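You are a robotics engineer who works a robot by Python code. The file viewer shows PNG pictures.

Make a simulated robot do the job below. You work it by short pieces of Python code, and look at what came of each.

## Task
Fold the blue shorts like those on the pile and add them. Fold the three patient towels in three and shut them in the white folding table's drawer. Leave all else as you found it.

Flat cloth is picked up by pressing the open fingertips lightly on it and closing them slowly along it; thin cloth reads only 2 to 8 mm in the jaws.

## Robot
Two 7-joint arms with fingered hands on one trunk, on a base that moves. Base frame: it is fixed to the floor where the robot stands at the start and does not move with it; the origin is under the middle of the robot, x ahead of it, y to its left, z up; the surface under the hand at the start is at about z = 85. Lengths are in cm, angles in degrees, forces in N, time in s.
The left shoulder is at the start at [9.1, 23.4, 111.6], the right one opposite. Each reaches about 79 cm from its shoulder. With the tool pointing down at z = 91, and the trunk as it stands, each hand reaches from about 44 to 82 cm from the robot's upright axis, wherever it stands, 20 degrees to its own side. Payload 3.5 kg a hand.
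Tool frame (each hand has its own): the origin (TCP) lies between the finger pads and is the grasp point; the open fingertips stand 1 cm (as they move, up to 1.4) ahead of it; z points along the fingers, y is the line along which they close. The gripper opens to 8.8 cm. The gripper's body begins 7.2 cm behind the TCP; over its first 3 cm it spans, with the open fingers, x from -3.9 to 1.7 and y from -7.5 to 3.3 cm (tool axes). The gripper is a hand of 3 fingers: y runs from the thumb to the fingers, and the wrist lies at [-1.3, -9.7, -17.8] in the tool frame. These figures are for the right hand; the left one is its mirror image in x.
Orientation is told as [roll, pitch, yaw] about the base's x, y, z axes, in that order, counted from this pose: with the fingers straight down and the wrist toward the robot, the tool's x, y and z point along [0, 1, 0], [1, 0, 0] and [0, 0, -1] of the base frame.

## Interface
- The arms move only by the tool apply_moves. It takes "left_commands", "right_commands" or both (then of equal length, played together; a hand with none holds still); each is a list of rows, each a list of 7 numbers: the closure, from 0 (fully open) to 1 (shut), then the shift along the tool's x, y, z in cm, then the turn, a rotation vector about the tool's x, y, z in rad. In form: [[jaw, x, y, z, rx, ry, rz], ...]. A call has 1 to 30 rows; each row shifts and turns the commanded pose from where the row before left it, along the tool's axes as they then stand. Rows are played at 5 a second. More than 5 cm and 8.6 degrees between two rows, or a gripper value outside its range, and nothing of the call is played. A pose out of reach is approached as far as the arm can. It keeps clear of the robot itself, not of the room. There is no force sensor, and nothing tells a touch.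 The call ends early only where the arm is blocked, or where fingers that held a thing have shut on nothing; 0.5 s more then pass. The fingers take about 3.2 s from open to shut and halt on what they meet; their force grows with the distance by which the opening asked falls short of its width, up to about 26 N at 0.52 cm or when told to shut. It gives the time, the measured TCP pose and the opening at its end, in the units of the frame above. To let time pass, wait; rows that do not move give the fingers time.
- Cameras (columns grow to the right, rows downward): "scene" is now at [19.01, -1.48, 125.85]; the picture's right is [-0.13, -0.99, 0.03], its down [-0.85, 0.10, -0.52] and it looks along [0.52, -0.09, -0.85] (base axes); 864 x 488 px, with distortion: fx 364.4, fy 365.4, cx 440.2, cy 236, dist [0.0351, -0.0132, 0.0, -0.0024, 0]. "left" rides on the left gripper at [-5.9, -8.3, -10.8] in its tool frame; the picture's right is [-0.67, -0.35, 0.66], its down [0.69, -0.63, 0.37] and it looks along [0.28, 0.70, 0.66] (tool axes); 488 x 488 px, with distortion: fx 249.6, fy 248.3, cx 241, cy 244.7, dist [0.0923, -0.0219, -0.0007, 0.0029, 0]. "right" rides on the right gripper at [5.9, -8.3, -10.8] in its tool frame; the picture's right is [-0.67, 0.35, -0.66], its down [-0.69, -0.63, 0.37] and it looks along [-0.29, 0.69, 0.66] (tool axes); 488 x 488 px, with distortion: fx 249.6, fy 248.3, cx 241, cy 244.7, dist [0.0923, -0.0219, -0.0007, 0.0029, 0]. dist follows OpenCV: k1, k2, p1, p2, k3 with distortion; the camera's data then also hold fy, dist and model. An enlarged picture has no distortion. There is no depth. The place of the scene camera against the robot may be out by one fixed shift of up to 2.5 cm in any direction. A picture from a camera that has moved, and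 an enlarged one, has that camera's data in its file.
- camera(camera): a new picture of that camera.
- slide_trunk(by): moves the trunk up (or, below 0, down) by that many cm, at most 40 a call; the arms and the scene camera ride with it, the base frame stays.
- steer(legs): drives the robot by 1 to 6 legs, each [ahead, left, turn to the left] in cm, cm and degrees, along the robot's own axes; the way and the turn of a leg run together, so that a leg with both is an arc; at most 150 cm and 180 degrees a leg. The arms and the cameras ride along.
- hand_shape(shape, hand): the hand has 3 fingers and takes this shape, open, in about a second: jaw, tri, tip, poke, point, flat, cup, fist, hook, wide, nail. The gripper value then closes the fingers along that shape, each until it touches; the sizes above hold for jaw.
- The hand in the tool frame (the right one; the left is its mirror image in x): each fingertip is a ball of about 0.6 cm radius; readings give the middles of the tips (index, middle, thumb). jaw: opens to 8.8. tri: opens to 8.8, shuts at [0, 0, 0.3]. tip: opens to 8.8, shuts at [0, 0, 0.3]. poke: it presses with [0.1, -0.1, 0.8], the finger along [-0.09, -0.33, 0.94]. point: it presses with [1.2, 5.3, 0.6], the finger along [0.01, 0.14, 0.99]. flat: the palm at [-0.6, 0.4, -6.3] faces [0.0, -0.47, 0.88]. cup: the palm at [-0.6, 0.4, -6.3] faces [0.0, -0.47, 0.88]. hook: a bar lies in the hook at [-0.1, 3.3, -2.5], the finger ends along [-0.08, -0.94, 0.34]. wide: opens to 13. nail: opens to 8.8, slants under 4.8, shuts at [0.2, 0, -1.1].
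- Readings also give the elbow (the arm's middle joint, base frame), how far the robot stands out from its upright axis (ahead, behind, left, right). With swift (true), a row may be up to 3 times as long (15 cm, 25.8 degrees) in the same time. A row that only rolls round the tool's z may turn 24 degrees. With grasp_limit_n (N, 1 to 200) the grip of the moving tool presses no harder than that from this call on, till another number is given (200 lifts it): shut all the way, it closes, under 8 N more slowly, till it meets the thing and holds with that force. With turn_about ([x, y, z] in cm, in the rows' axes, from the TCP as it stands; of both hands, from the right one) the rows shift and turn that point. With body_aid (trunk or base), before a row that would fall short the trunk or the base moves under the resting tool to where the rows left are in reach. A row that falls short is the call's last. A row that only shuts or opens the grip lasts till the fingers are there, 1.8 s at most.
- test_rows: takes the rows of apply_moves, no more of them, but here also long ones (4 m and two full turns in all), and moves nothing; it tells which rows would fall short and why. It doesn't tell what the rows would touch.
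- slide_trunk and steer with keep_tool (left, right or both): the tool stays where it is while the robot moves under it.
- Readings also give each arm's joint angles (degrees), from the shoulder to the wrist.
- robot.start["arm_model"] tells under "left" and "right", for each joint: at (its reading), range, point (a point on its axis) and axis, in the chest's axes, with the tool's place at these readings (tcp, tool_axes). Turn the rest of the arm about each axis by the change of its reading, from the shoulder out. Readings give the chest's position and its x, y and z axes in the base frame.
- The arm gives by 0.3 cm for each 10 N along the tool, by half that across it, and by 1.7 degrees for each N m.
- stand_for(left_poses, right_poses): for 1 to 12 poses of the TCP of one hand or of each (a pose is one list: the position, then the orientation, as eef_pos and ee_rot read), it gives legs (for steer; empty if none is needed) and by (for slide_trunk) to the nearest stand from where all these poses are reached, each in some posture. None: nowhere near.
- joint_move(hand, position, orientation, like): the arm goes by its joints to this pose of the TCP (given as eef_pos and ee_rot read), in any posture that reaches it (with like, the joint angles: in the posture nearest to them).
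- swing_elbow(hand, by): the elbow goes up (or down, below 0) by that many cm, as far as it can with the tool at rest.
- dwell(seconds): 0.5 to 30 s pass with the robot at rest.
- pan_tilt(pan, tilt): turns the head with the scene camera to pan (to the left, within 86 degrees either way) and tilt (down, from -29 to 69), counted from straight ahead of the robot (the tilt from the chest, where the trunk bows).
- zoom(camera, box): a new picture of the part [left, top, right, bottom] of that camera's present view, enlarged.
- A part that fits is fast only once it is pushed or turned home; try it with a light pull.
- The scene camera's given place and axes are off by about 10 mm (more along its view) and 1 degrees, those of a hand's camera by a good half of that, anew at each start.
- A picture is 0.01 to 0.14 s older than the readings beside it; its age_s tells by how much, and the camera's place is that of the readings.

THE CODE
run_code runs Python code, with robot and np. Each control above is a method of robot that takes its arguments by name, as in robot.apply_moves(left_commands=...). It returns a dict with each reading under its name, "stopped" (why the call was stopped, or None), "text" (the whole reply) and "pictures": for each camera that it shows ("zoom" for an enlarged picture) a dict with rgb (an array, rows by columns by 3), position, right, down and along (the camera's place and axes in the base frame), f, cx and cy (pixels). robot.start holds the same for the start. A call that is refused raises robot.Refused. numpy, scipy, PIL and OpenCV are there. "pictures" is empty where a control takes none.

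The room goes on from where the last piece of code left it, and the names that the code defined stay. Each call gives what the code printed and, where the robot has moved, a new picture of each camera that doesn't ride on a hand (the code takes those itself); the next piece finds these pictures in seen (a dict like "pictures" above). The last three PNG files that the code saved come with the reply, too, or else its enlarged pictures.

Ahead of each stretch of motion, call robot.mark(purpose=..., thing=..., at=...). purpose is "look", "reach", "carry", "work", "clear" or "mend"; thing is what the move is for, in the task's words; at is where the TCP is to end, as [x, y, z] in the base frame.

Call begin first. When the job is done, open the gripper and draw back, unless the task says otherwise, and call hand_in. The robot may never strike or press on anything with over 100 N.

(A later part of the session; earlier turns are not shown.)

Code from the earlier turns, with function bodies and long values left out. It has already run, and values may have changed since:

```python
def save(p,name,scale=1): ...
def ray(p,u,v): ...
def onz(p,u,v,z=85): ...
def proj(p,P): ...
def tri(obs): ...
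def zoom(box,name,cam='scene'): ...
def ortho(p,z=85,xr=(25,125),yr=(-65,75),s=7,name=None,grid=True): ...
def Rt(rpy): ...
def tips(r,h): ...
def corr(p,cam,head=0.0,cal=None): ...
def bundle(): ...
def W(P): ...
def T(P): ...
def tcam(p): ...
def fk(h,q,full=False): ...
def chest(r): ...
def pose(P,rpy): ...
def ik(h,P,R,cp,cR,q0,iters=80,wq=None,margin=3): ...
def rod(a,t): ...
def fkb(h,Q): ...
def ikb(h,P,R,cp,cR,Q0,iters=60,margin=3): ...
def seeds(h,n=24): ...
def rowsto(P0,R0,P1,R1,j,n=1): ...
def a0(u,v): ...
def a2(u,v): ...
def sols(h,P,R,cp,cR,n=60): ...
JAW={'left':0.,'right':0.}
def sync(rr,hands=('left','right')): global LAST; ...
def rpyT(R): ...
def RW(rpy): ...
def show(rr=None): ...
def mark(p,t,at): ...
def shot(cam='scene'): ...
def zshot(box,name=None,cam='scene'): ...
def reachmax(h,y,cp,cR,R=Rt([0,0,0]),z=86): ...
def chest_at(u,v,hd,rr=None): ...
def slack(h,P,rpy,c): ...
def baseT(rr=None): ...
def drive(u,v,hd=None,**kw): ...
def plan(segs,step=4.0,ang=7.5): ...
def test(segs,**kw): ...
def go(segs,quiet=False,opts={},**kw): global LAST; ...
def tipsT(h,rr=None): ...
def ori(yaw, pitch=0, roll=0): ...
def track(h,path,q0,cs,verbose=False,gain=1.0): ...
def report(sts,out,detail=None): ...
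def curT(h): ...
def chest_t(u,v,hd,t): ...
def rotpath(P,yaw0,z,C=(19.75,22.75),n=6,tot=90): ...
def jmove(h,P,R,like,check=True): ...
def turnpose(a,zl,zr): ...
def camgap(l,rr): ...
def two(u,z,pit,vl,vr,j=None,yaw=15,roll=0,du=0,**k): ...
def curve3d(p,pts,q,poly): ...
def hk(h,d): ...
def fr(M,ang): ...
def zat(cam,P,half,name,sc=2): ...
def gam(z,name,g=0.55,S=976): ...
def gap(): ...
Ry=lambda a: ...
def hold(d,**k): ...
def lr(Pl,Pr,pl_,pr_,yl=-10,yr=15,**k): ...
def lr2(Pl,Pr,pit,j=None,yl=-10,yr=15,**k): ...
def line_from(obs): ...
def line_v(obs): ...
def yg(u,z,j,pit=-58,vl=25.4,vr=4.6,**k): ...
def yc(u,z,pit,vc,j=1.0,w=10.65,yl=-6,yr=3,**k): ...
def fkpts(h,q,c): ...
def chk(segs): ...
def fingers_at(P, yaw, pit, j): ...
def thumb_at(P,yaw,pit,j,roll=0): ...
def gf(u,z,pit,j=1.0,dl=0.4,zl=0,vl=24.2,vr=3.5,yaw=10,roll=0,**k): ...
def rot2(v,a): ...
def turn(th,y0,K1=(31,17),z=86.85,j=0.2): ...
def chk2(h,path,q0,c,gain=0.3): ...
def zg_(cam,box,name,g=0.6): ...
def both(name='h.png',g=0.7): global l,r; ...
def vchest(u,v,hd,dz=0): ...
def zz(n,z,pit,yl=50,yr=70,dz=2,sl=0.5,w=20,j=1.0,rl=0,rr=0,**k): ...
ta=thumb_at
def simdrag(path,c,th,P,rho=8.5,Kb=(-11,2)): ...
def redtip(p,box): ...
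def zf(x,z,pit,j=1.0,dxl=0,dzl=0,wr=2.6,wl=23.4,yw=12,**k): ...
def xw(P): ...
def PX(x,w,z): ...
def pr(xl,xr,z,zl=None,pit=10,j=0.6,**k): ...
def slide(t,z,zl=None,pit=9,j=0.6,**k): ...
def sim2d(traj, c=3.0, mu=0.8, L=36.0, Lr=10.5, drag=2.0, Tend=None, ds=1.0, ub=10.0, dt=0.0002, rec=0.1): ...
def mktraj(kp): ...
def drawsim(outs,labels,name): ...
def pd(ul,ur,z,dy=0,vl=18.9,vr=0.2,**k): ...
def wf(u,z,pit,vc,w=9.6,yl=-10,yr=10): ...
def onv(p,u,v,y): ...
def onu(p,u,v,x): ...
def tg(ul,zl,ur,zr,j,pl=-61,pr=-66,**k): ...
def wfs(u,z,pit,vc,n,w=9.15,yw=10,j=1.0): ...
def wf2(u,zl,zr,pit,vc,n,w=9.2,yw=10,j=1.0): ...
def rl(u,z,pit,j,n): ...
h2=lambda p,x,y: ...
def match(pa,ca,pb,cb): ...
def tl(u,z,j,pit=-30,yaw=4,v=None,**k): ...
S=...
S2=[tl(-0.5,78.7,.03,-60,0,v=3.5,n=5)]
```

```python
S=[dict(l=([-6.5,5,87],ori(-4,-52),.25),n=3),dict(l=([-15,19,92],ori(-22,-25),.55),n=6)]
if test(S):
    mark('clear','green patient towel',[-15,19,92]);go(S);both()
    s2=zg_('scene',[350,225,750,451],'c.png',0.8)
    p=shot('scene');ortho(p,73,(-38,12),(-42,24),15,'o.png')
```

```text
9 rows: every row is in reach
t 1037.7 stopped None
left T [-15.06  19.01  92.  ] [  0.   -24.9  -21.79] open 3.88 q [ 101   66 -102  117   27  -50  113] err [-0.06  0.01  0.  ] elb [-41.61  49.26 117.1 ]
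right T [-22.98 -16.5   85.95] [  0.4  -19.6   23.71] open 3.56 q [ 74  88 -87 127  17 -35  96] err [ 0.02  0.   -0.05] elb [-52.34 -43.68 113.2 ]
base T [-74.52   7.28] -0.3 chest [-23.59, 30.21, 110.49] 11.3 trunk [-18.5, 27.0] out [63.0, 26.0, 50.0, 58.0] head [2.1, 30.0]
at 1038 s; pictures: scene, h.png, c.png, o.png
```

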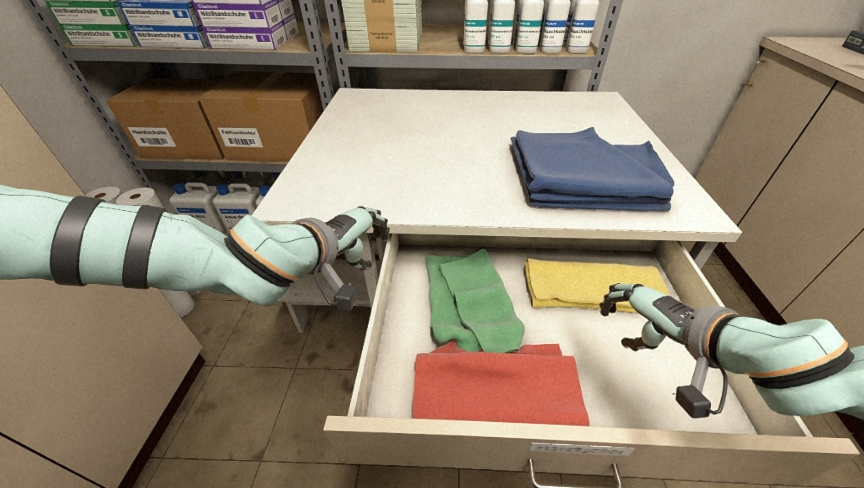

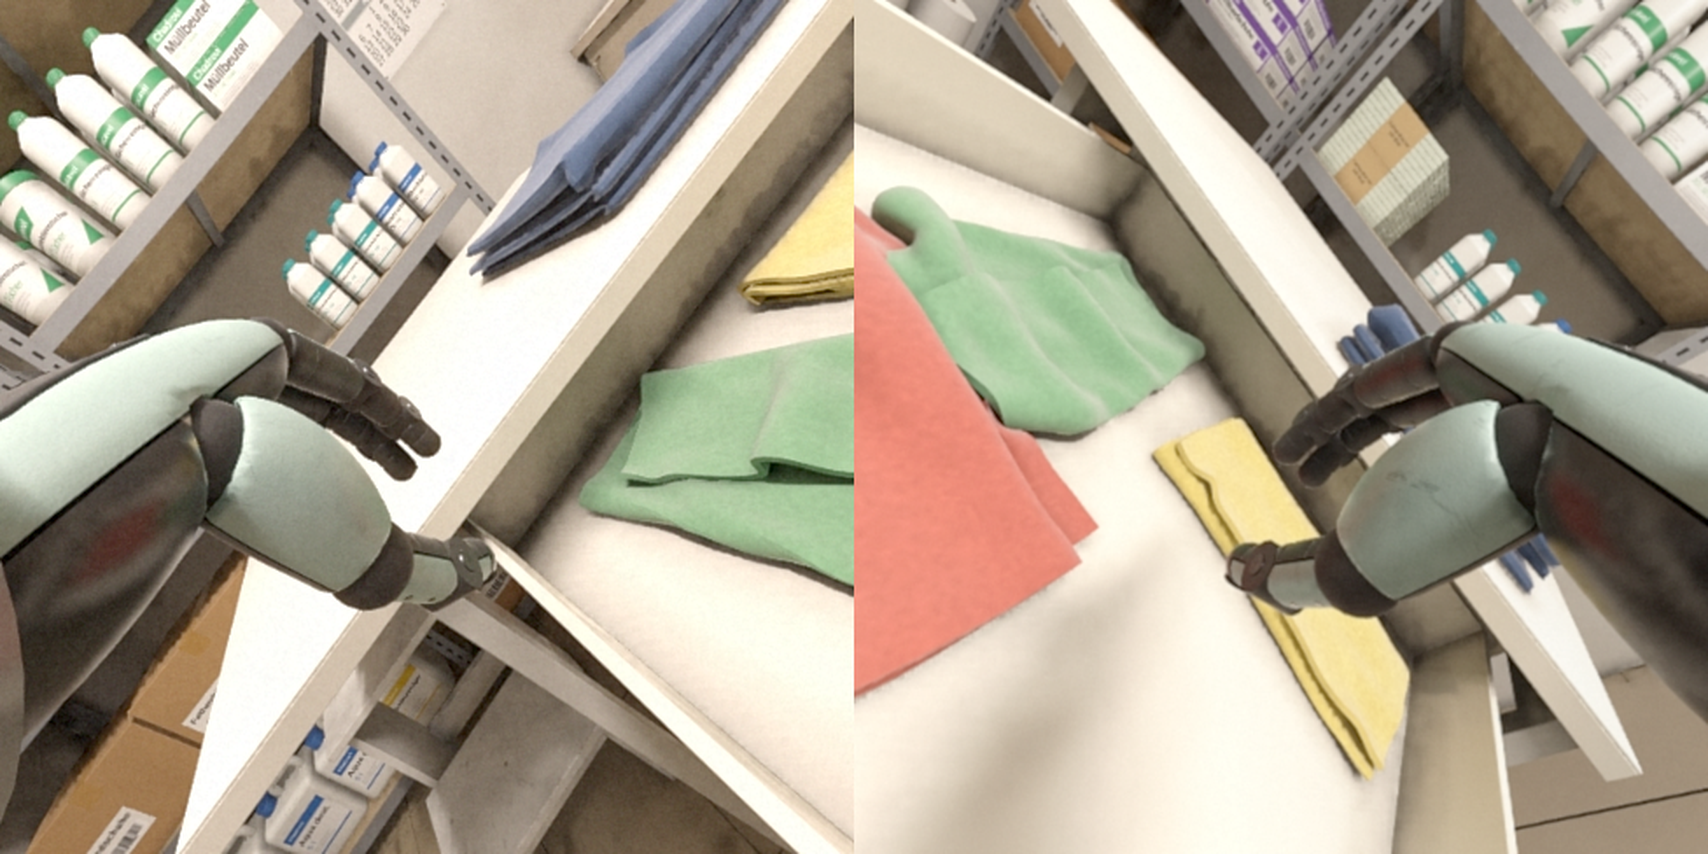

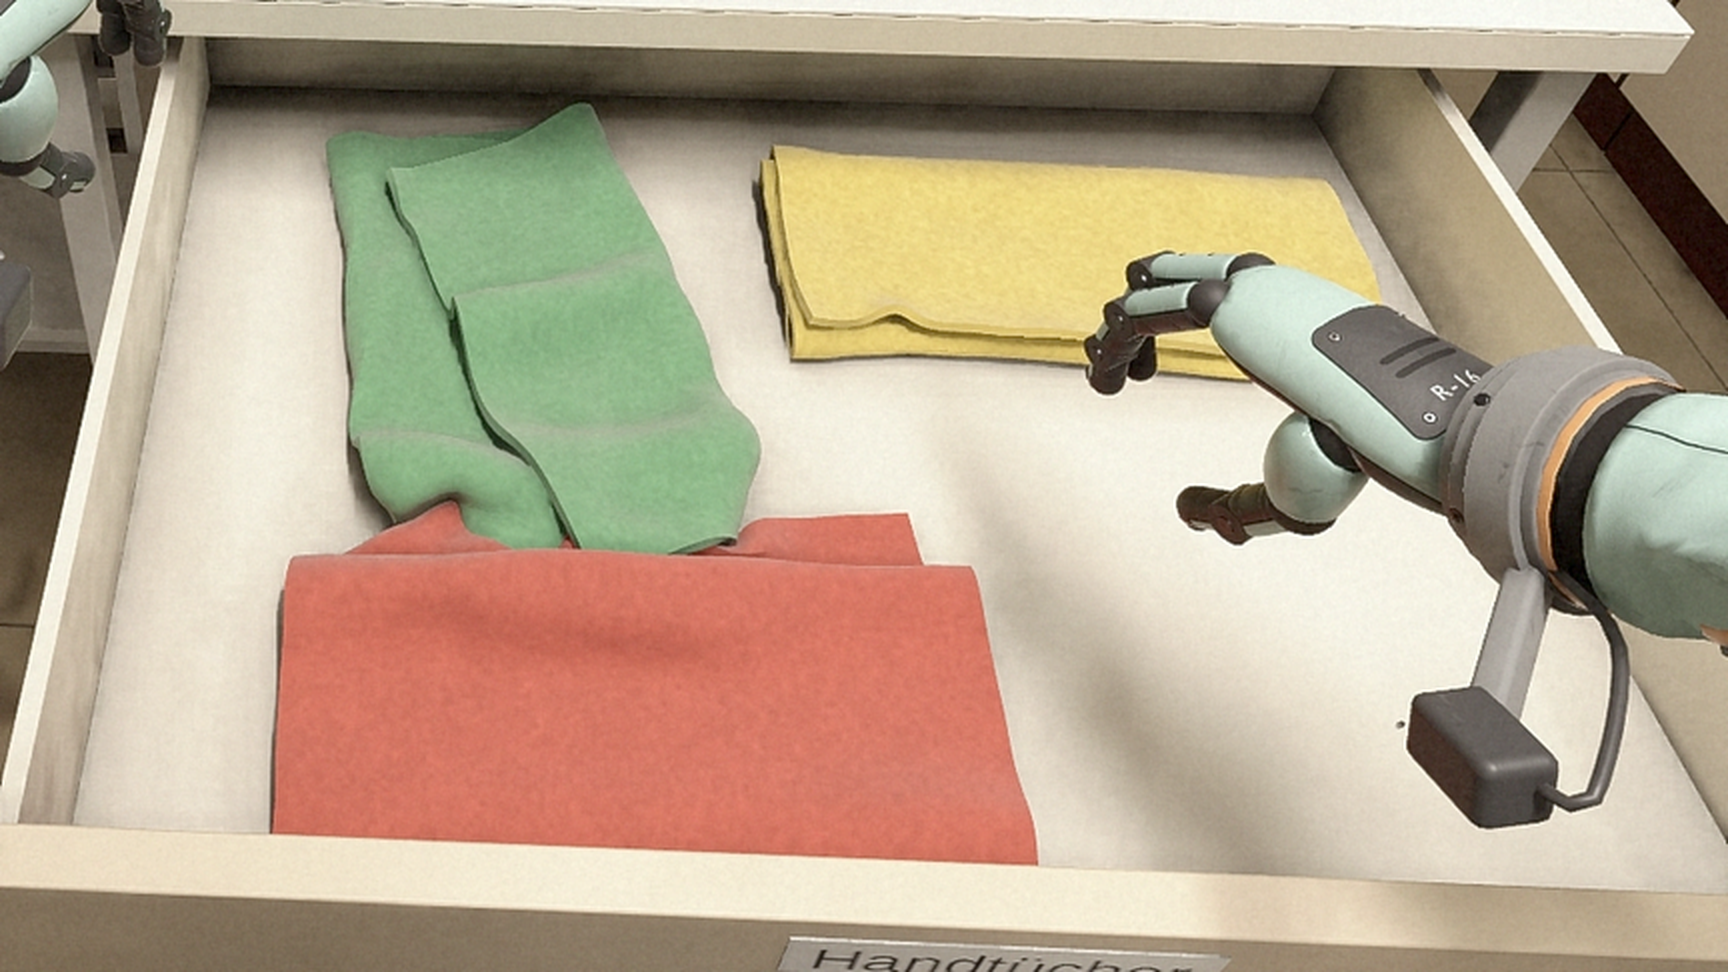

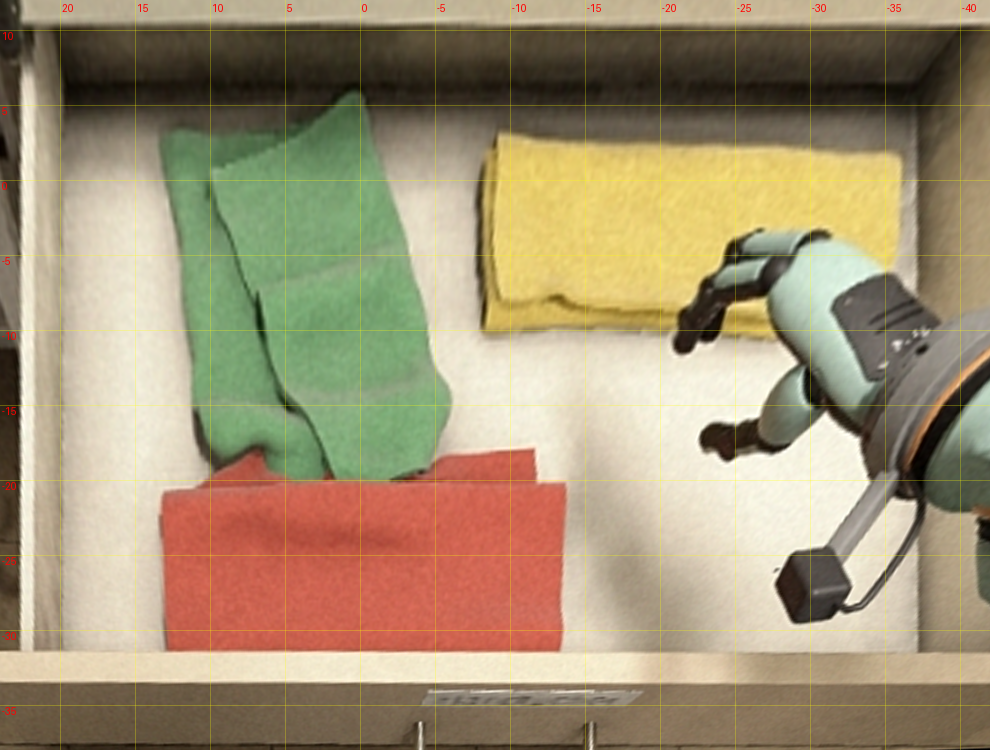

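```python
s2=zg_('scene',[385,240,595,358],'a.png',0.8);b=zg_('right',[0,80,210,290],'b.png',0.7);a=zg_('left',[318,180,488,350],'c.png',0.7)
```

```text
at 1038 s; pictures: a.png, b.png, c.png
```

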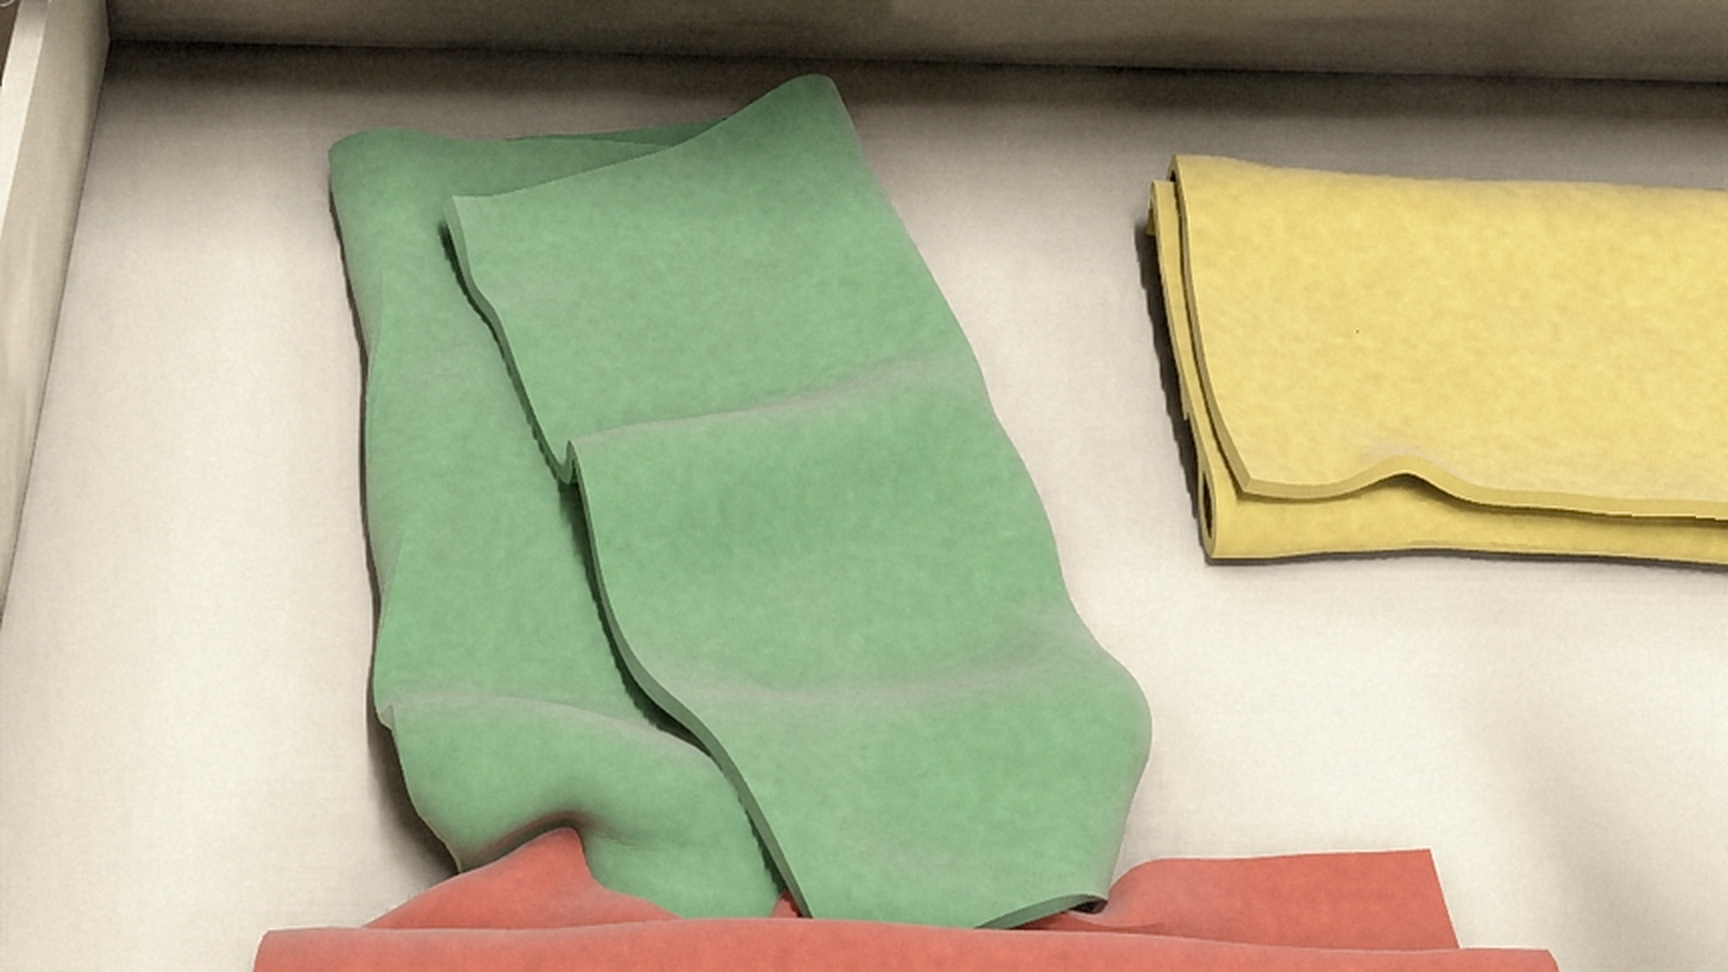

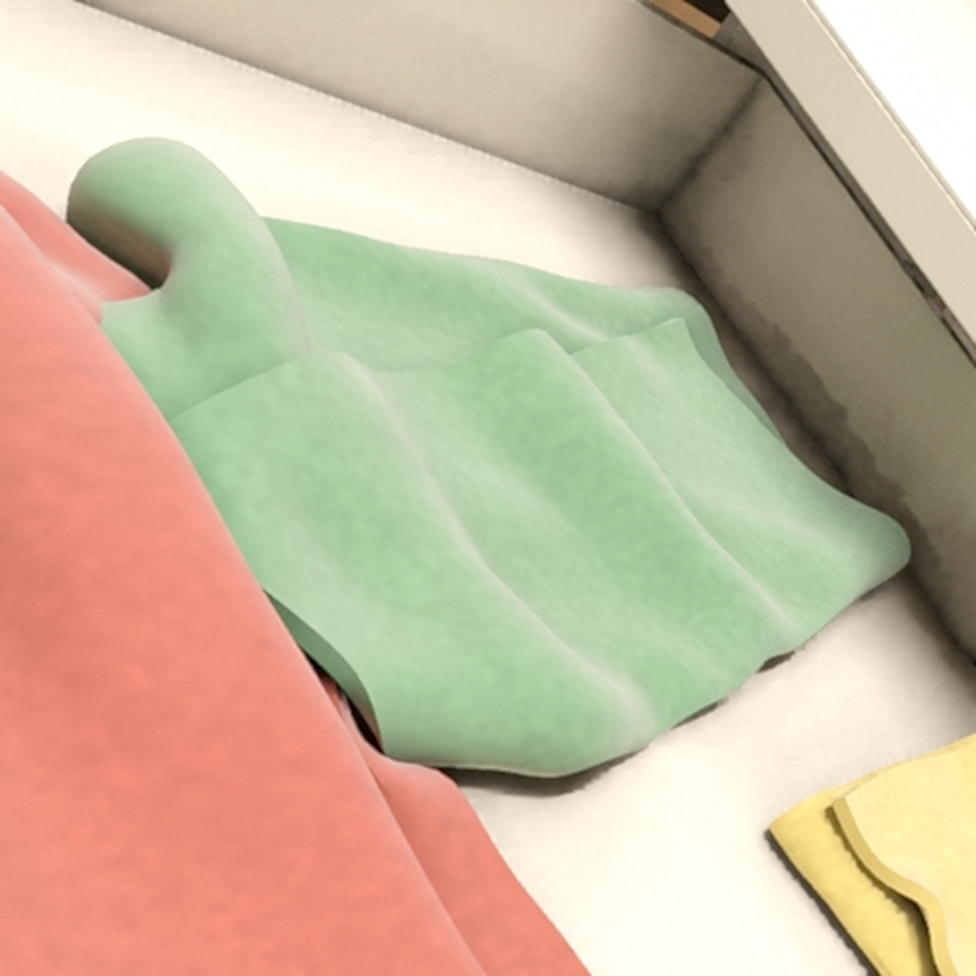

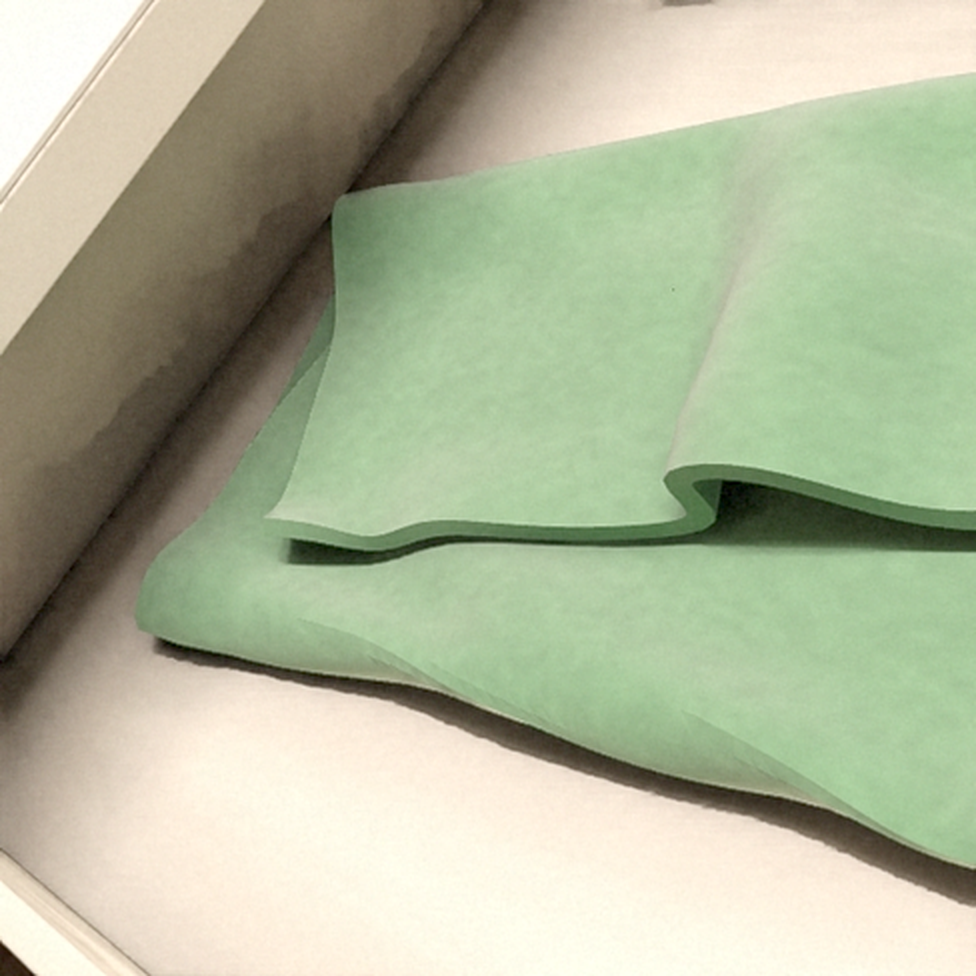

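```python
for nm,q in [('far left',[h2(s2,335,148),h2(a,145,590),h2(b,688,292)]),('far right',[h2(s2,822,76),h2(a,340,198),h2(b,900,528)]),('flap corner',[h2(s2,455,197),h2(a,268,517),h2(b,683,320)]),('ruck top',[h2(s2,573,441),h2(a,680,464),h2(b,538,330)]),('bump',[h2(s2,450,700),h2(b,165,140)]),('flap hump',[h2(s2,700,720),h2(b,335,352)]),('wall corner',[h2(s2,108,38),h2(b,660,210),h2(a,0,665)])]:
    t=tri(q);print(nm,t[0].round(1),np.round(t[1],2))
```

```text
far left [ 2.4 12.6 73.5] [0.68 0.37 0.34]
far right [ 4.2  0.3 74.5] [0.07 0.08 0.03]
flap corner [-0.4  9.7 74.2] [0.19 0.12 0.08]
ruck top [-9.   6.6 75. ] [0.13 0.18 0.13]
bump [-17.3   9.4  75.6] [0.44 0.44]
flap hump [-16.7   3.9  75.2] [0.05 0.05]
wall corner [ 4.8 17.5 74.1] [2.01 0.67 1.61]
at 1038 s; pictures: none, as the robot has not moved
```

```python
S=[dict(l=ta([-8,9,82],-28,-31,.6),r=([-24.8,-6,82],ori(22,-4),.72),n=5),
   dict(l=ta([-6.0,6.8,75.8],-30,-33,.6),r=([-25.2,-1.5,76.3],ori(20,4),.72),n=4),
   dict(l=ta([-5.8,6.7,73.3],-30,-33,.6),r=([-25.2,-1.5,73.6],ori(20,4),.72),n=3)]
S2=[dict(l=ta([-2.4,6.9,73.3],-30,-35,.6),r=([-25.2,-1.5,73.6],ori(20,4),.72),n=6)]
print(test(S+S2));chk(S+S2);print([round(camgap(s['l'],s['r']),1) for s in S+S2])
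for s in S+S2: print('cam',(np.array(s['l'][0])+s['l'][1]@[-5.9,-8.3,-10.8]).round(1),'knuckle',(np.array(s['l'][0])+s['l'][1]@[0,3.3,-7.2]).round(1),'back',(np.array(s['l'][0])+s['l'][1]@[0,2.5,-11]).round(1),'rcam',(np.array(s['r'][0])+s['r'][1]@[5.9,-8.3,-10.8]).round(1))
```

```text
18 rows: every row is in reach
True
l [-15.  19.  92.] e0.0 m28 elb [-41.  49. 117.] wr [-30.  26. 104.]
l [-6.3  8.1 83.4] e0.0 m33 elb [-36.  38. 107.] wr [-21.  17.  94.]
l [-4.3  5.8 77.3] e0.0 m49 elb [-37.  34. 100.] wr [-19.  16.  87.]
l [-4.1  5.7 74.8] e0.0 m45 elb [-38.  33.  98.] wr [-19.  16.  84.]
l [-0.8  6.  74.9] e0.0 m31 elb [-39.  29.  95.] wr [-16.  16.  84.]
r [-23.  -16.5  86. ] e0.0 m17 elb [-52. -44. 113.] wr [-36. -24.  99.]
r [-24.8  -6.   82. ] e0.0 m17 elb [-42. -36. 111.] wr [-34. -11.  99.]
r [-25.2  -1.5  76.3] e0.0 m24 elb [-39. -31. 107.] wr [-33.  -6.  95.]
r [-25.2  -1.5  73.6] e0.0 m33 elb [-39. -30. 105.] wr [-33.  -6.  92.]
r [-25.2  -1.5  73.6] e0.0 m35 elb [-39. -30. 105.] wr [-33.  -6.  92.]
[np.float64(20.2), np.float64(17.8), np.float64(17.9), np.float64(21.0)]
cam [-20.2   8.8  88.4] knuckle [-7.   8.5 91.3] back [-9.4  9.7 94.1] rcam [-35.4  -3.9  92.2]
cam [-18.4   7.2  81.8] knuckle [-5.3  6.4 85.1] back [-7.7  7.8 87.9] rcam [-34.3   1.5  87.7]
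cam [-18.2   7.1  79.3] knuckle [-5.1  6.3 82.6] back [-7.5  7.7 85.4] rcam [-34.3   1.5  85. ]
cam [-15.    7.4  78.9] knuckle [-2.   6.7 82.6] back [-4.5  8.1 85.3] rcam [-34.3   1.5  85. ]
at 1038 s; pictures: scene
```

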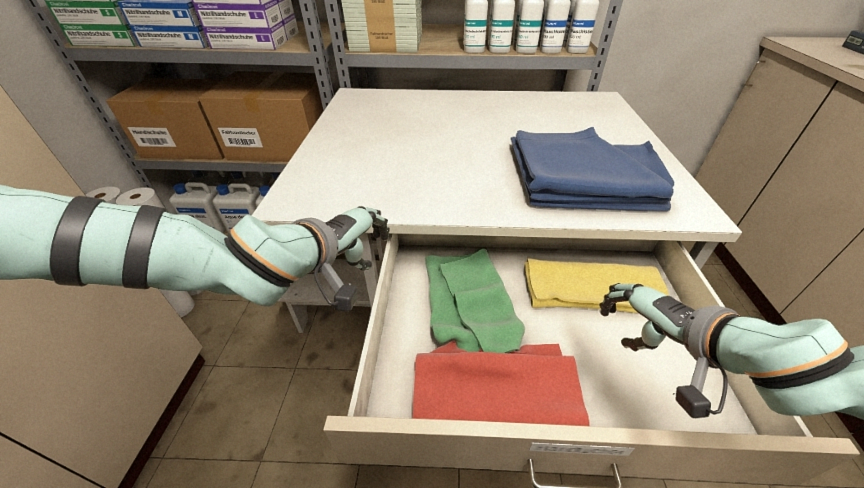

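```python
mark('reach','green patient towel',[-4.1,5.7,74.8]);go(S);both()
s2=zg_('scene',[385,240,595,358],'a.png',0.8);print(tipsT('left'),tipsT('right'))
```

```text
t 1040.6 stopped None
left T [-4.19  5.93 74.8 ] [  0.3  -32.9  -30.29] open 3.47 q [ 75  24 -87  55 -22 -23 122] err [-0.06  0.19  0.01] elb [-37.53  33.46  98.4 ]
right T [-25.23  -1.44  73.79] [ 0.2   3.9  19.81] open 2.54 q [ 82  48 -96 110  51 -63 100] err [-0.03  0.06  0.19] elb [-38.76 -30.25 105.9 ]
base T [-74.52   7.28] -0.3 chest [-23.65, 30.27, 110.53] 11.2 trunk [-18.5, 27.0] out [74.0, 26.0, 34.0, 44.0] head [2.1, 30.0]
[[-2.63  4.47 75.8 ]
 [-1.92  5.58 75.81]
 [-5.71  6.82 73.33]] [[-23.72  -0.32  73.34]
 [-23.29  -1.68  73.32]
 [-27.08  -2.15  73.7 ]]
at 1041 s; pictures: scene, h.png, a.png
```

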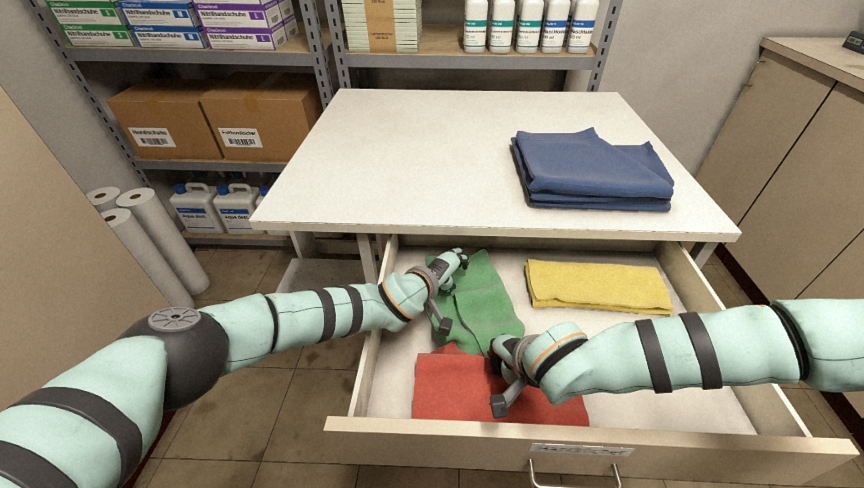

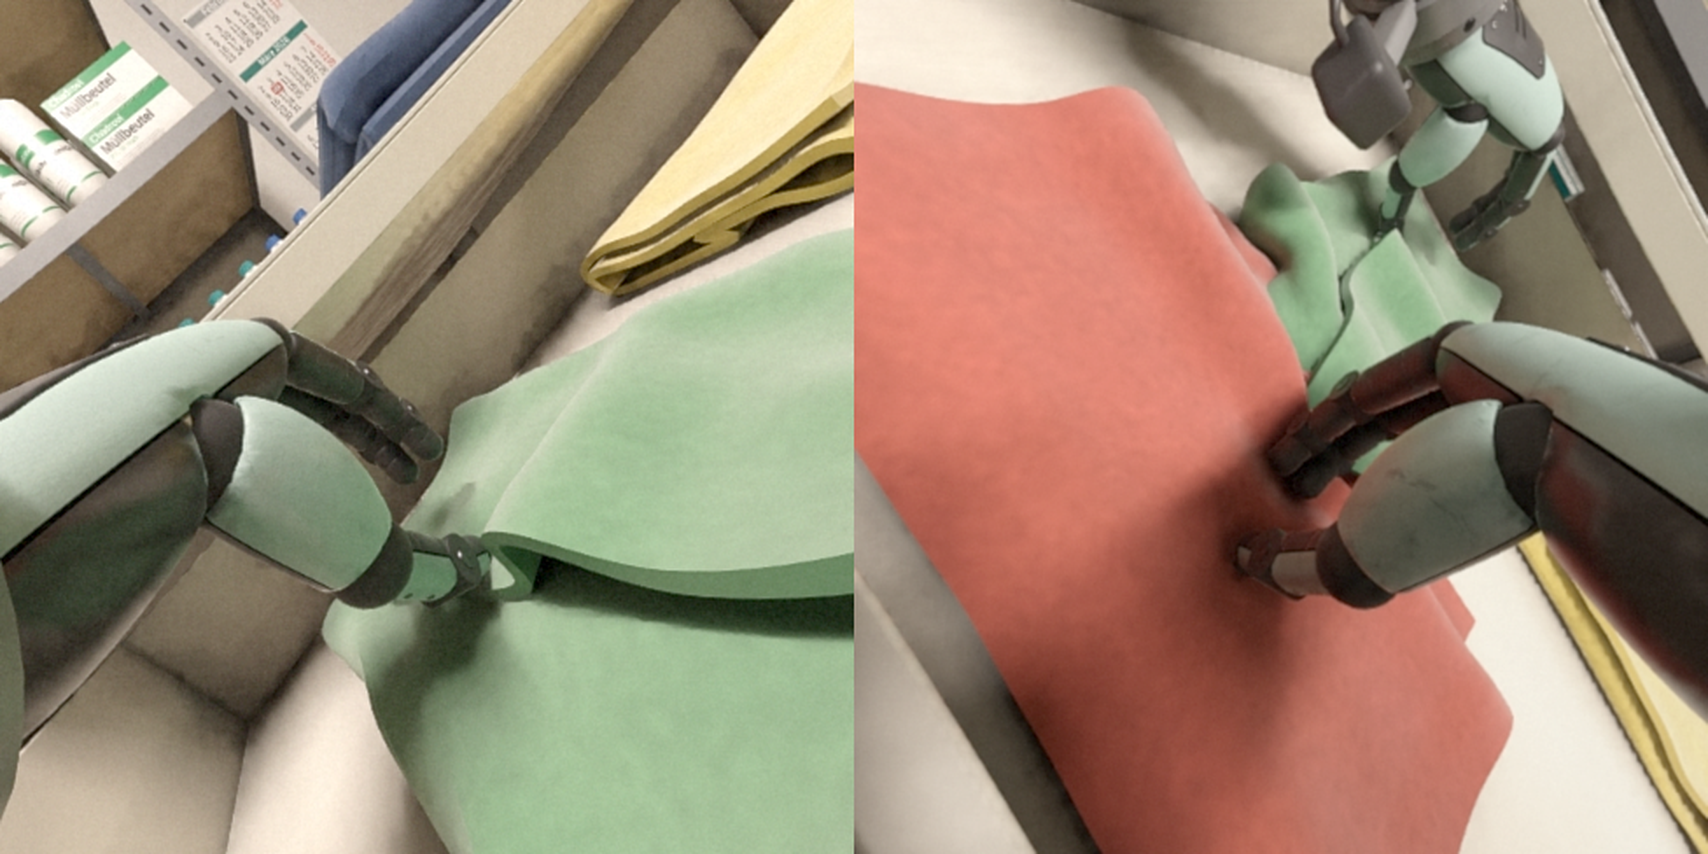

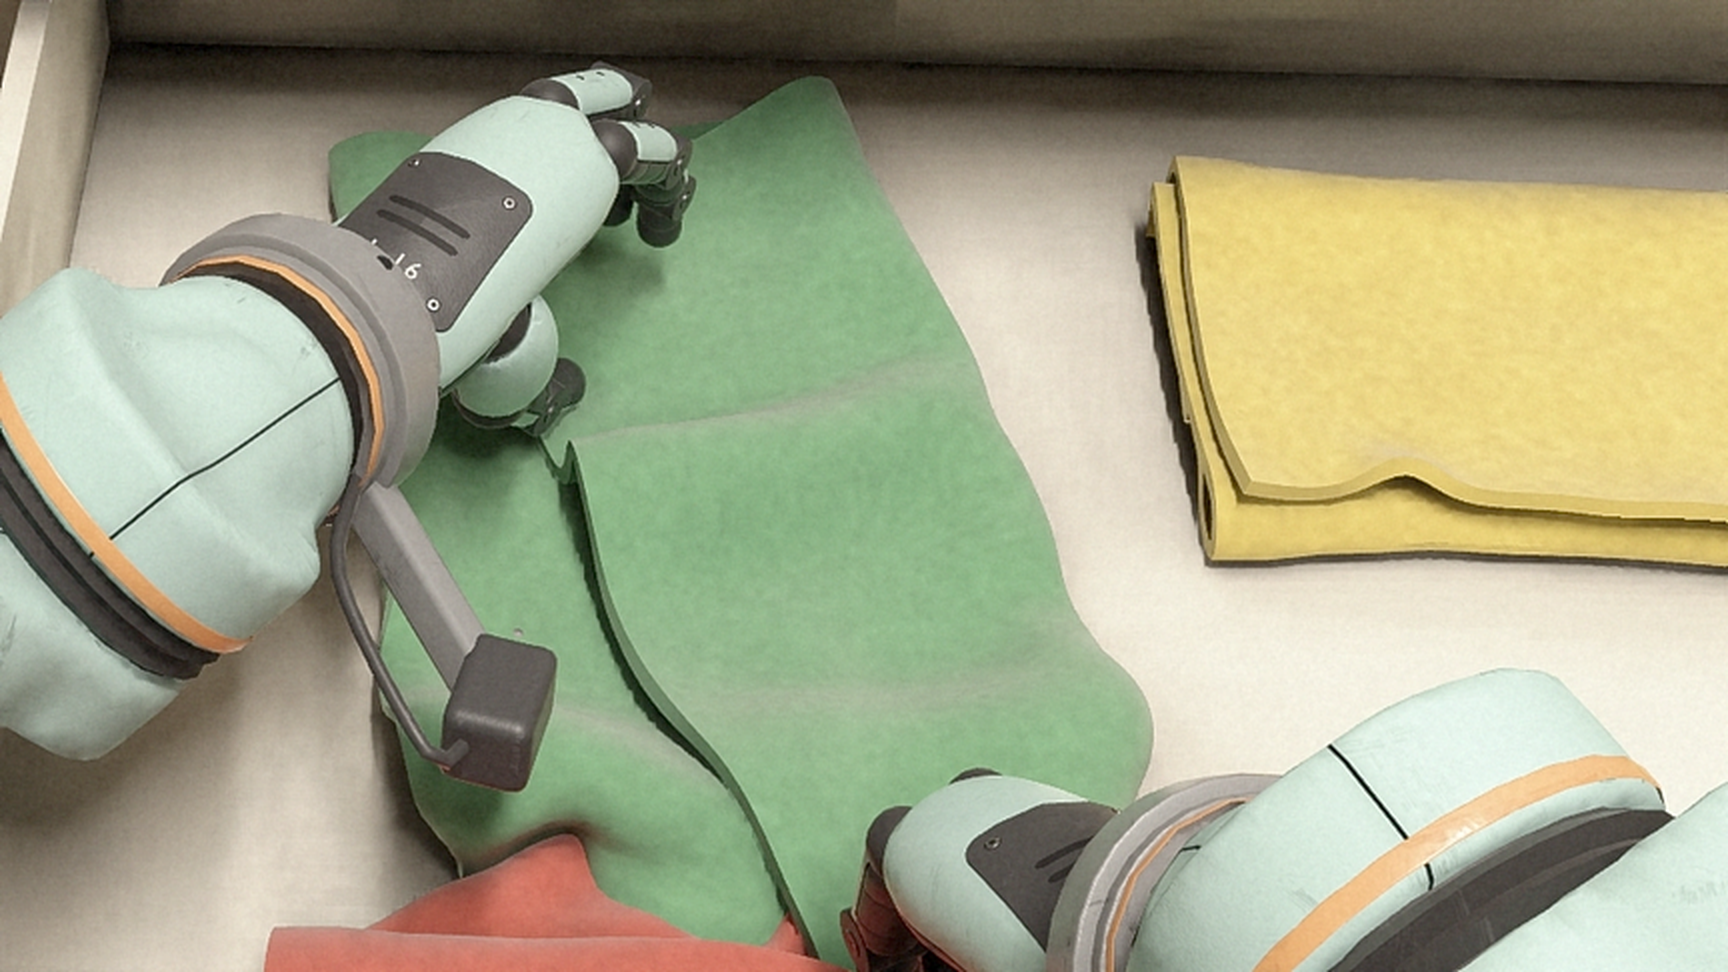

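```python
S2=[dict(l=ta([-5.4,6.7,73.15],-30,-33,.6),n=1),dict(l=ta([-2.6,6.8,73.15],-30,-35,.6),n=6)]
mark('work','green patient towel',[-1,6,74.8]);go(S2);both()
s2=zg_('scene',[385,240,595,358],'a.png',0.8);print(tipsT('left'))
```

```text
t 1042.5 stopped None
left T [-0.94  5.9  74.75] [ -0.3  -34.6  -29.89] open 3.56 q [ 72  15 -73  36 -53  -9 134] err [0.05 0.04 0.05] elb [-38.5  29.4  96.3]
right T [-25.26  -1.46  73.79] [ 0.2   3.8  19.81] open 2.48 q [ 82  48 -96 109  51 -63 100] err [-0.06  0.04  0.19] elb [-38.76 -30.25 105.9 ]
base T [-74.52   7.28] -0.3 chest [-23.78, 30.28, 110.52] 11.2 trunk [-18.5, 27.0] out [77.0, 26.0, 31.0, 44.0] head [2.1, 30.0]
[[ 0.6   4.47 75.81]
 [ 1.32  5.59 75.81]
 [-2.65  6.78 73.17]]
at 1042 s; pictures: scene, h.png, a.png
```

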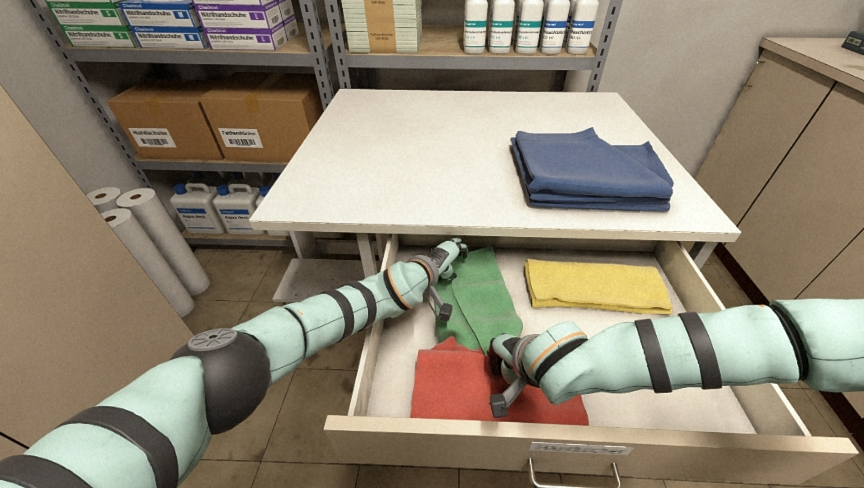

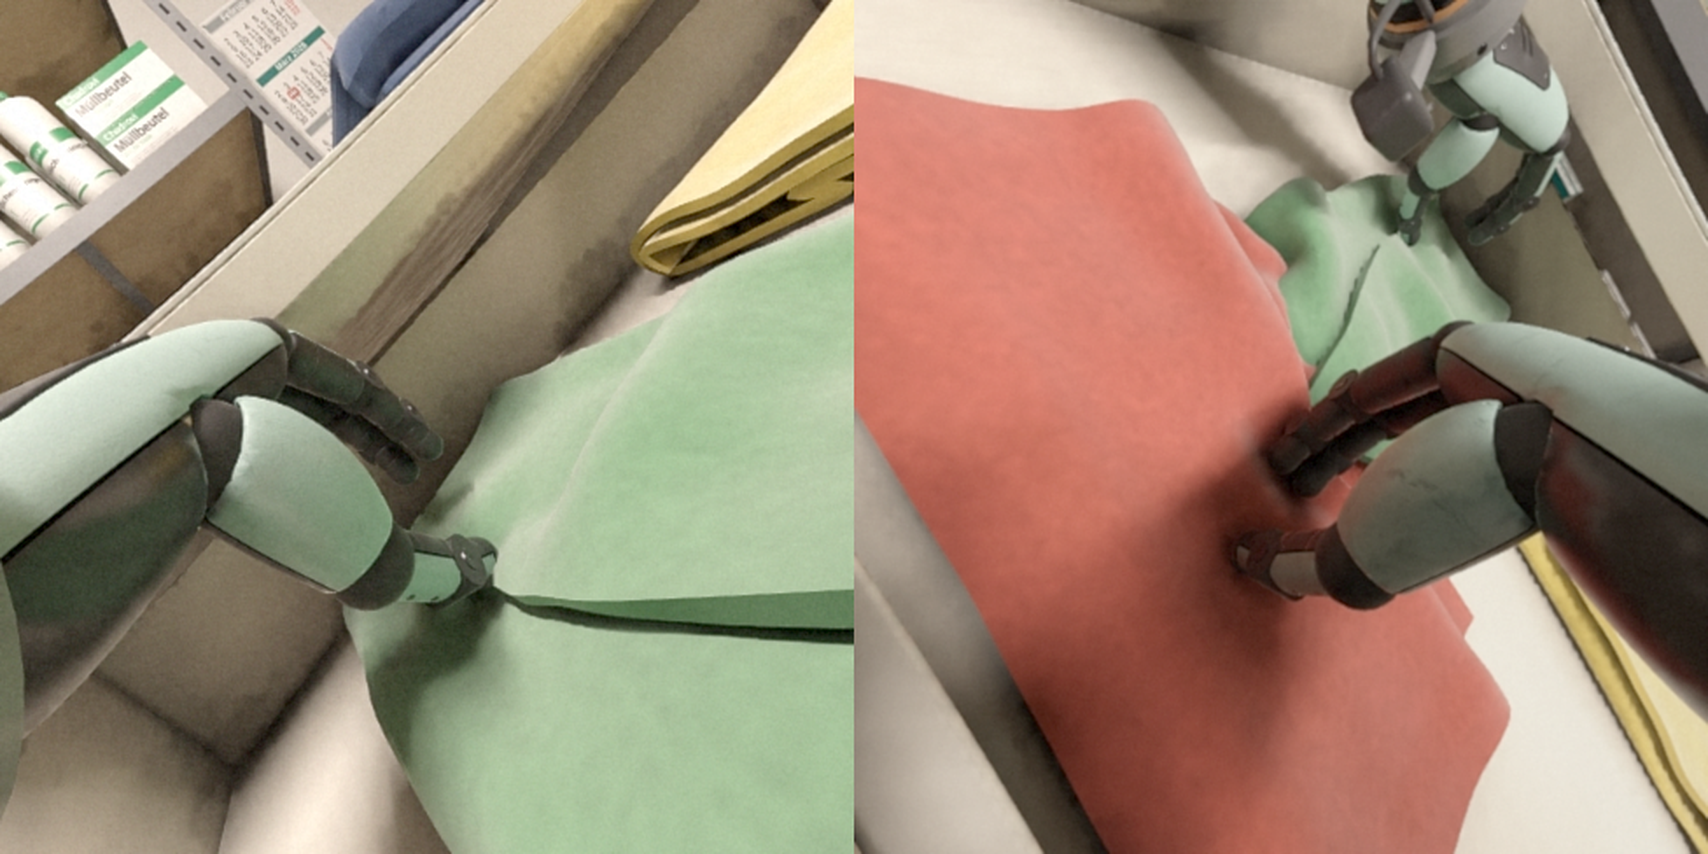

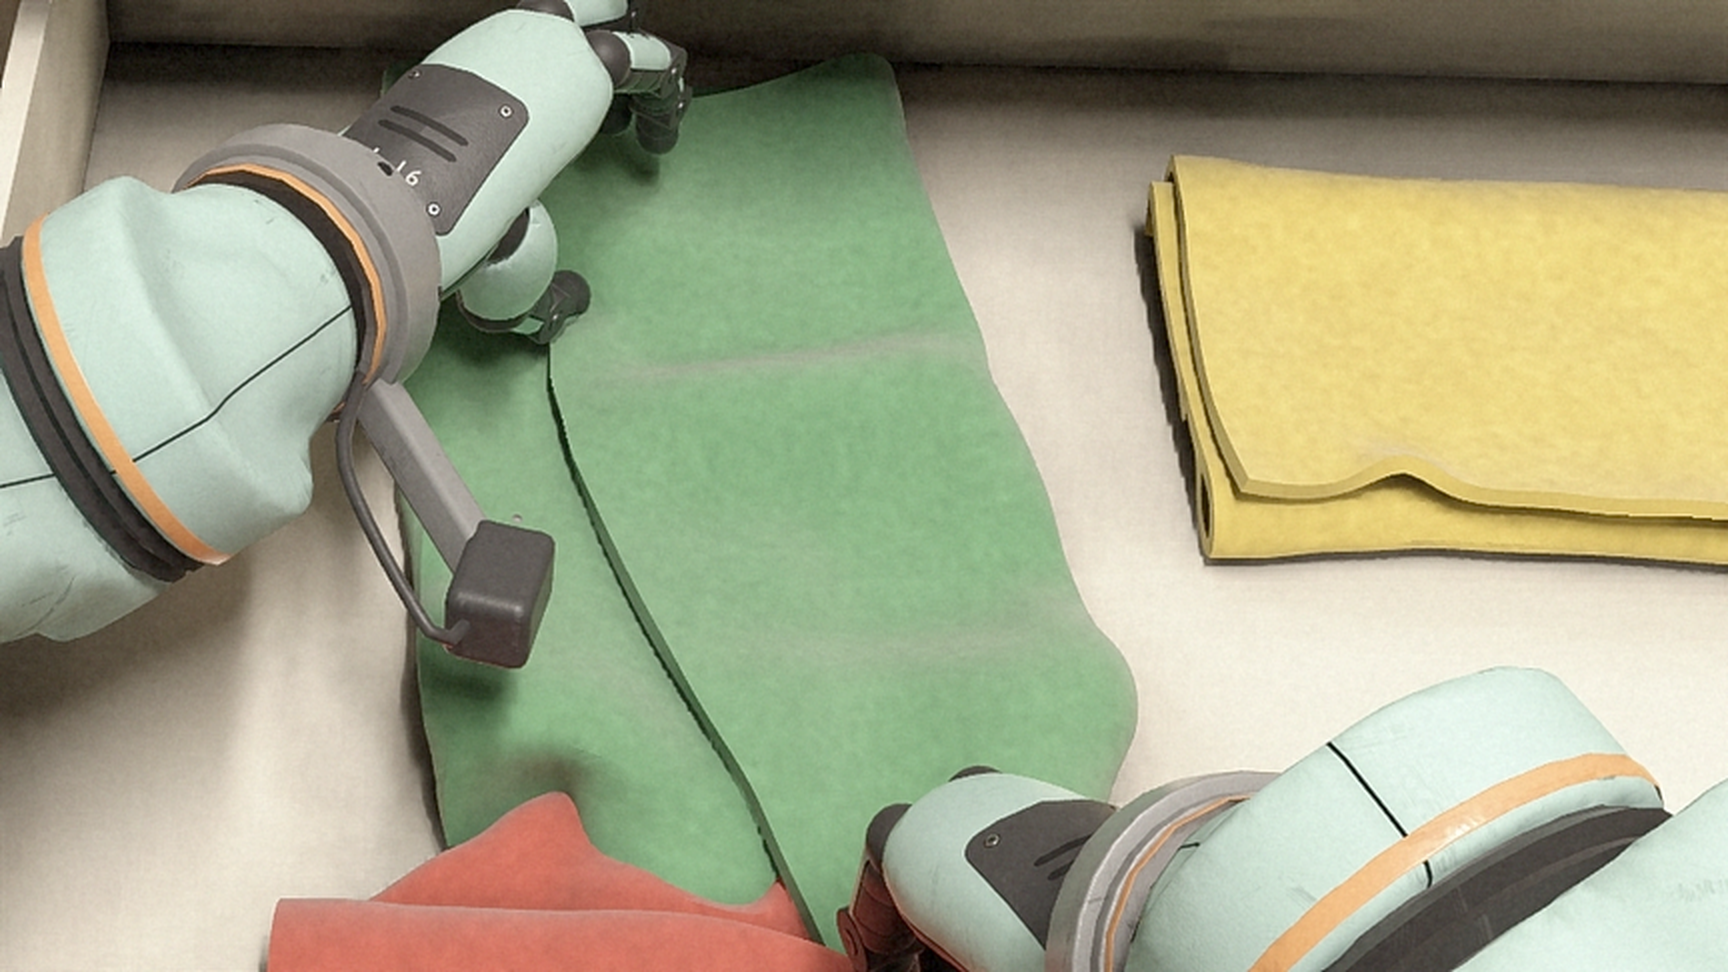

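```python
S=[dict(l=ta([-3.1,6.9,74.3],-30,-35,.6),r=([-25.2,-1.5,74.6],ori(20,4),.72),n=2),
   dict(l=ta([-7.5,8,78],-29,-33,.6),r=([-25.4,-2.5,78.5],ori(19,2),.75),n=3),
   dict(l=([-10,13,87],ori(-25,-29),.58),r=([-25.5,-11,85.5],ori(12,-18),.88),n=4),
   dict(l=([-15,20,93],ori(-22,-25),.55),r=([-26,-17.5,88.5],ori(4,-44),1.0),n=4)]
Sh=[dict(r=([-32,-17.6,87.5],ori(0,-54),1.0),n=3),dict(r=([-39,-17.8,84.8],ori(0,-57),1.0),n=3),dict(r=([-38.7,-17.8,76.5],ori(0,-58),1.0),n=4),dict(r=([-16,-17.8,75.6],ori(0,-68),1.0),n=14)]
chk(S+Sh)
print(test(S))
```

```text
l [-1.   5.9 74.7] e0.0 m30 elb [-39.  28.  95.] wr [-16.  16.  84.]
l [-1.5  6.  75.9] e0.1 m33 elb [-38.  31.  97.] wr [-17.  16.  85.]
l [-5.8  7.1 79.5] e0.0 m46 elb [-37.  37. 103.] wr [-21.  17.  89.]
l [-10  13  87] e0.0 m46 elb [-38.  44. 111.] wr [-25.  21.  98.]
l [-15  20  93] e0.0 m27 elb [-42.  50. 117.] wr [-30.  27. 105.]
r [-25.2  -1.5  73.6] e0.0 m36 elb [-39. -30. 106.] wr [-33.  -6.  92.]
r [-25.2  -1.5  74.6] e0.0 m34 elb [-39. -30. 106.] wr [-33.  -6.  93.]
r [-25.4  -2.5  78.5] e0.0 m28 elb [-40. -32. 109.] wr [-34.  -7.  97.]
r [-25.5 -11.   85.5] e0.0 m9 elb [-47. -41. 111.] wr [-40. -15.  99.]
r [-26.  -17.5  88.5] e0.0 m4 elb [-53. -44. 108.] wr [-45. -20.  95.]
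r [-32.  -17.6  87.5] e0.0 m1 elb [-55. -44. 103.] wr [-52. -19.  90.]
r [-39.  -17.8  84.8] e0.0 m1 elb [-59. -44. 100.] wr [-59. -19.  86.]
r [-38.7 -17.8  76.5] e0.0 m8 elb [-60. -42.  95.] wr [-59. -19.  78.]
r [-16.  -17.8  75.6] e0.0 m7 elb [-50. -35.  92.] wr [-36. -19.  73.]
13 rows: every row is in reach
True
at 1042 s; pictures: scene
```

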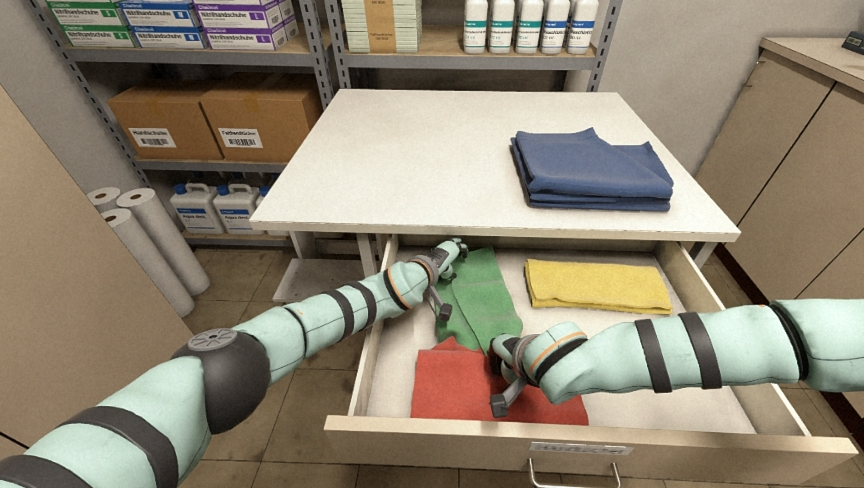

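```python
mark('clear','green patient towel',[-15,20,93]);go(S)
s2=zg_('scene',[350,225,750,451],'c.png',0.8)
p=shot('scene');ortho(p,73,(-38,12),(-42,24),15,'o.png');both()
print(test(Sh))
```

```text
t 1046.3 stopped None
left T [-15.03  20.05  92.98] [ -0.1  -24.9  -21.79] open 3.94 q [ 102   68 -102  117   28  -48  110] err [-0.03  0.05 -0.02] elb [-42.4   50.16 117.5 ]
right T [-26.04 -17.47  88.47] [  0.4  -43.8    3.61] open 0.0 q [ 60  84 -88 140  -8 -86 140] err [-0.04  0.03 -0.03] elb [-52.88 -43.95 108.9 ]
base T [-74.52   7.28] -0.3 chest [-23.64, 30.27, 110.54] 11.2 trunk [-18.5, 27.0] out [63.0, 26.0, 50.0, 58.0] head [2.1, 30.0]
24 rows: every row is in reach
True
at 1049 s; pictures: scene, c.png, o.png, h.png
```

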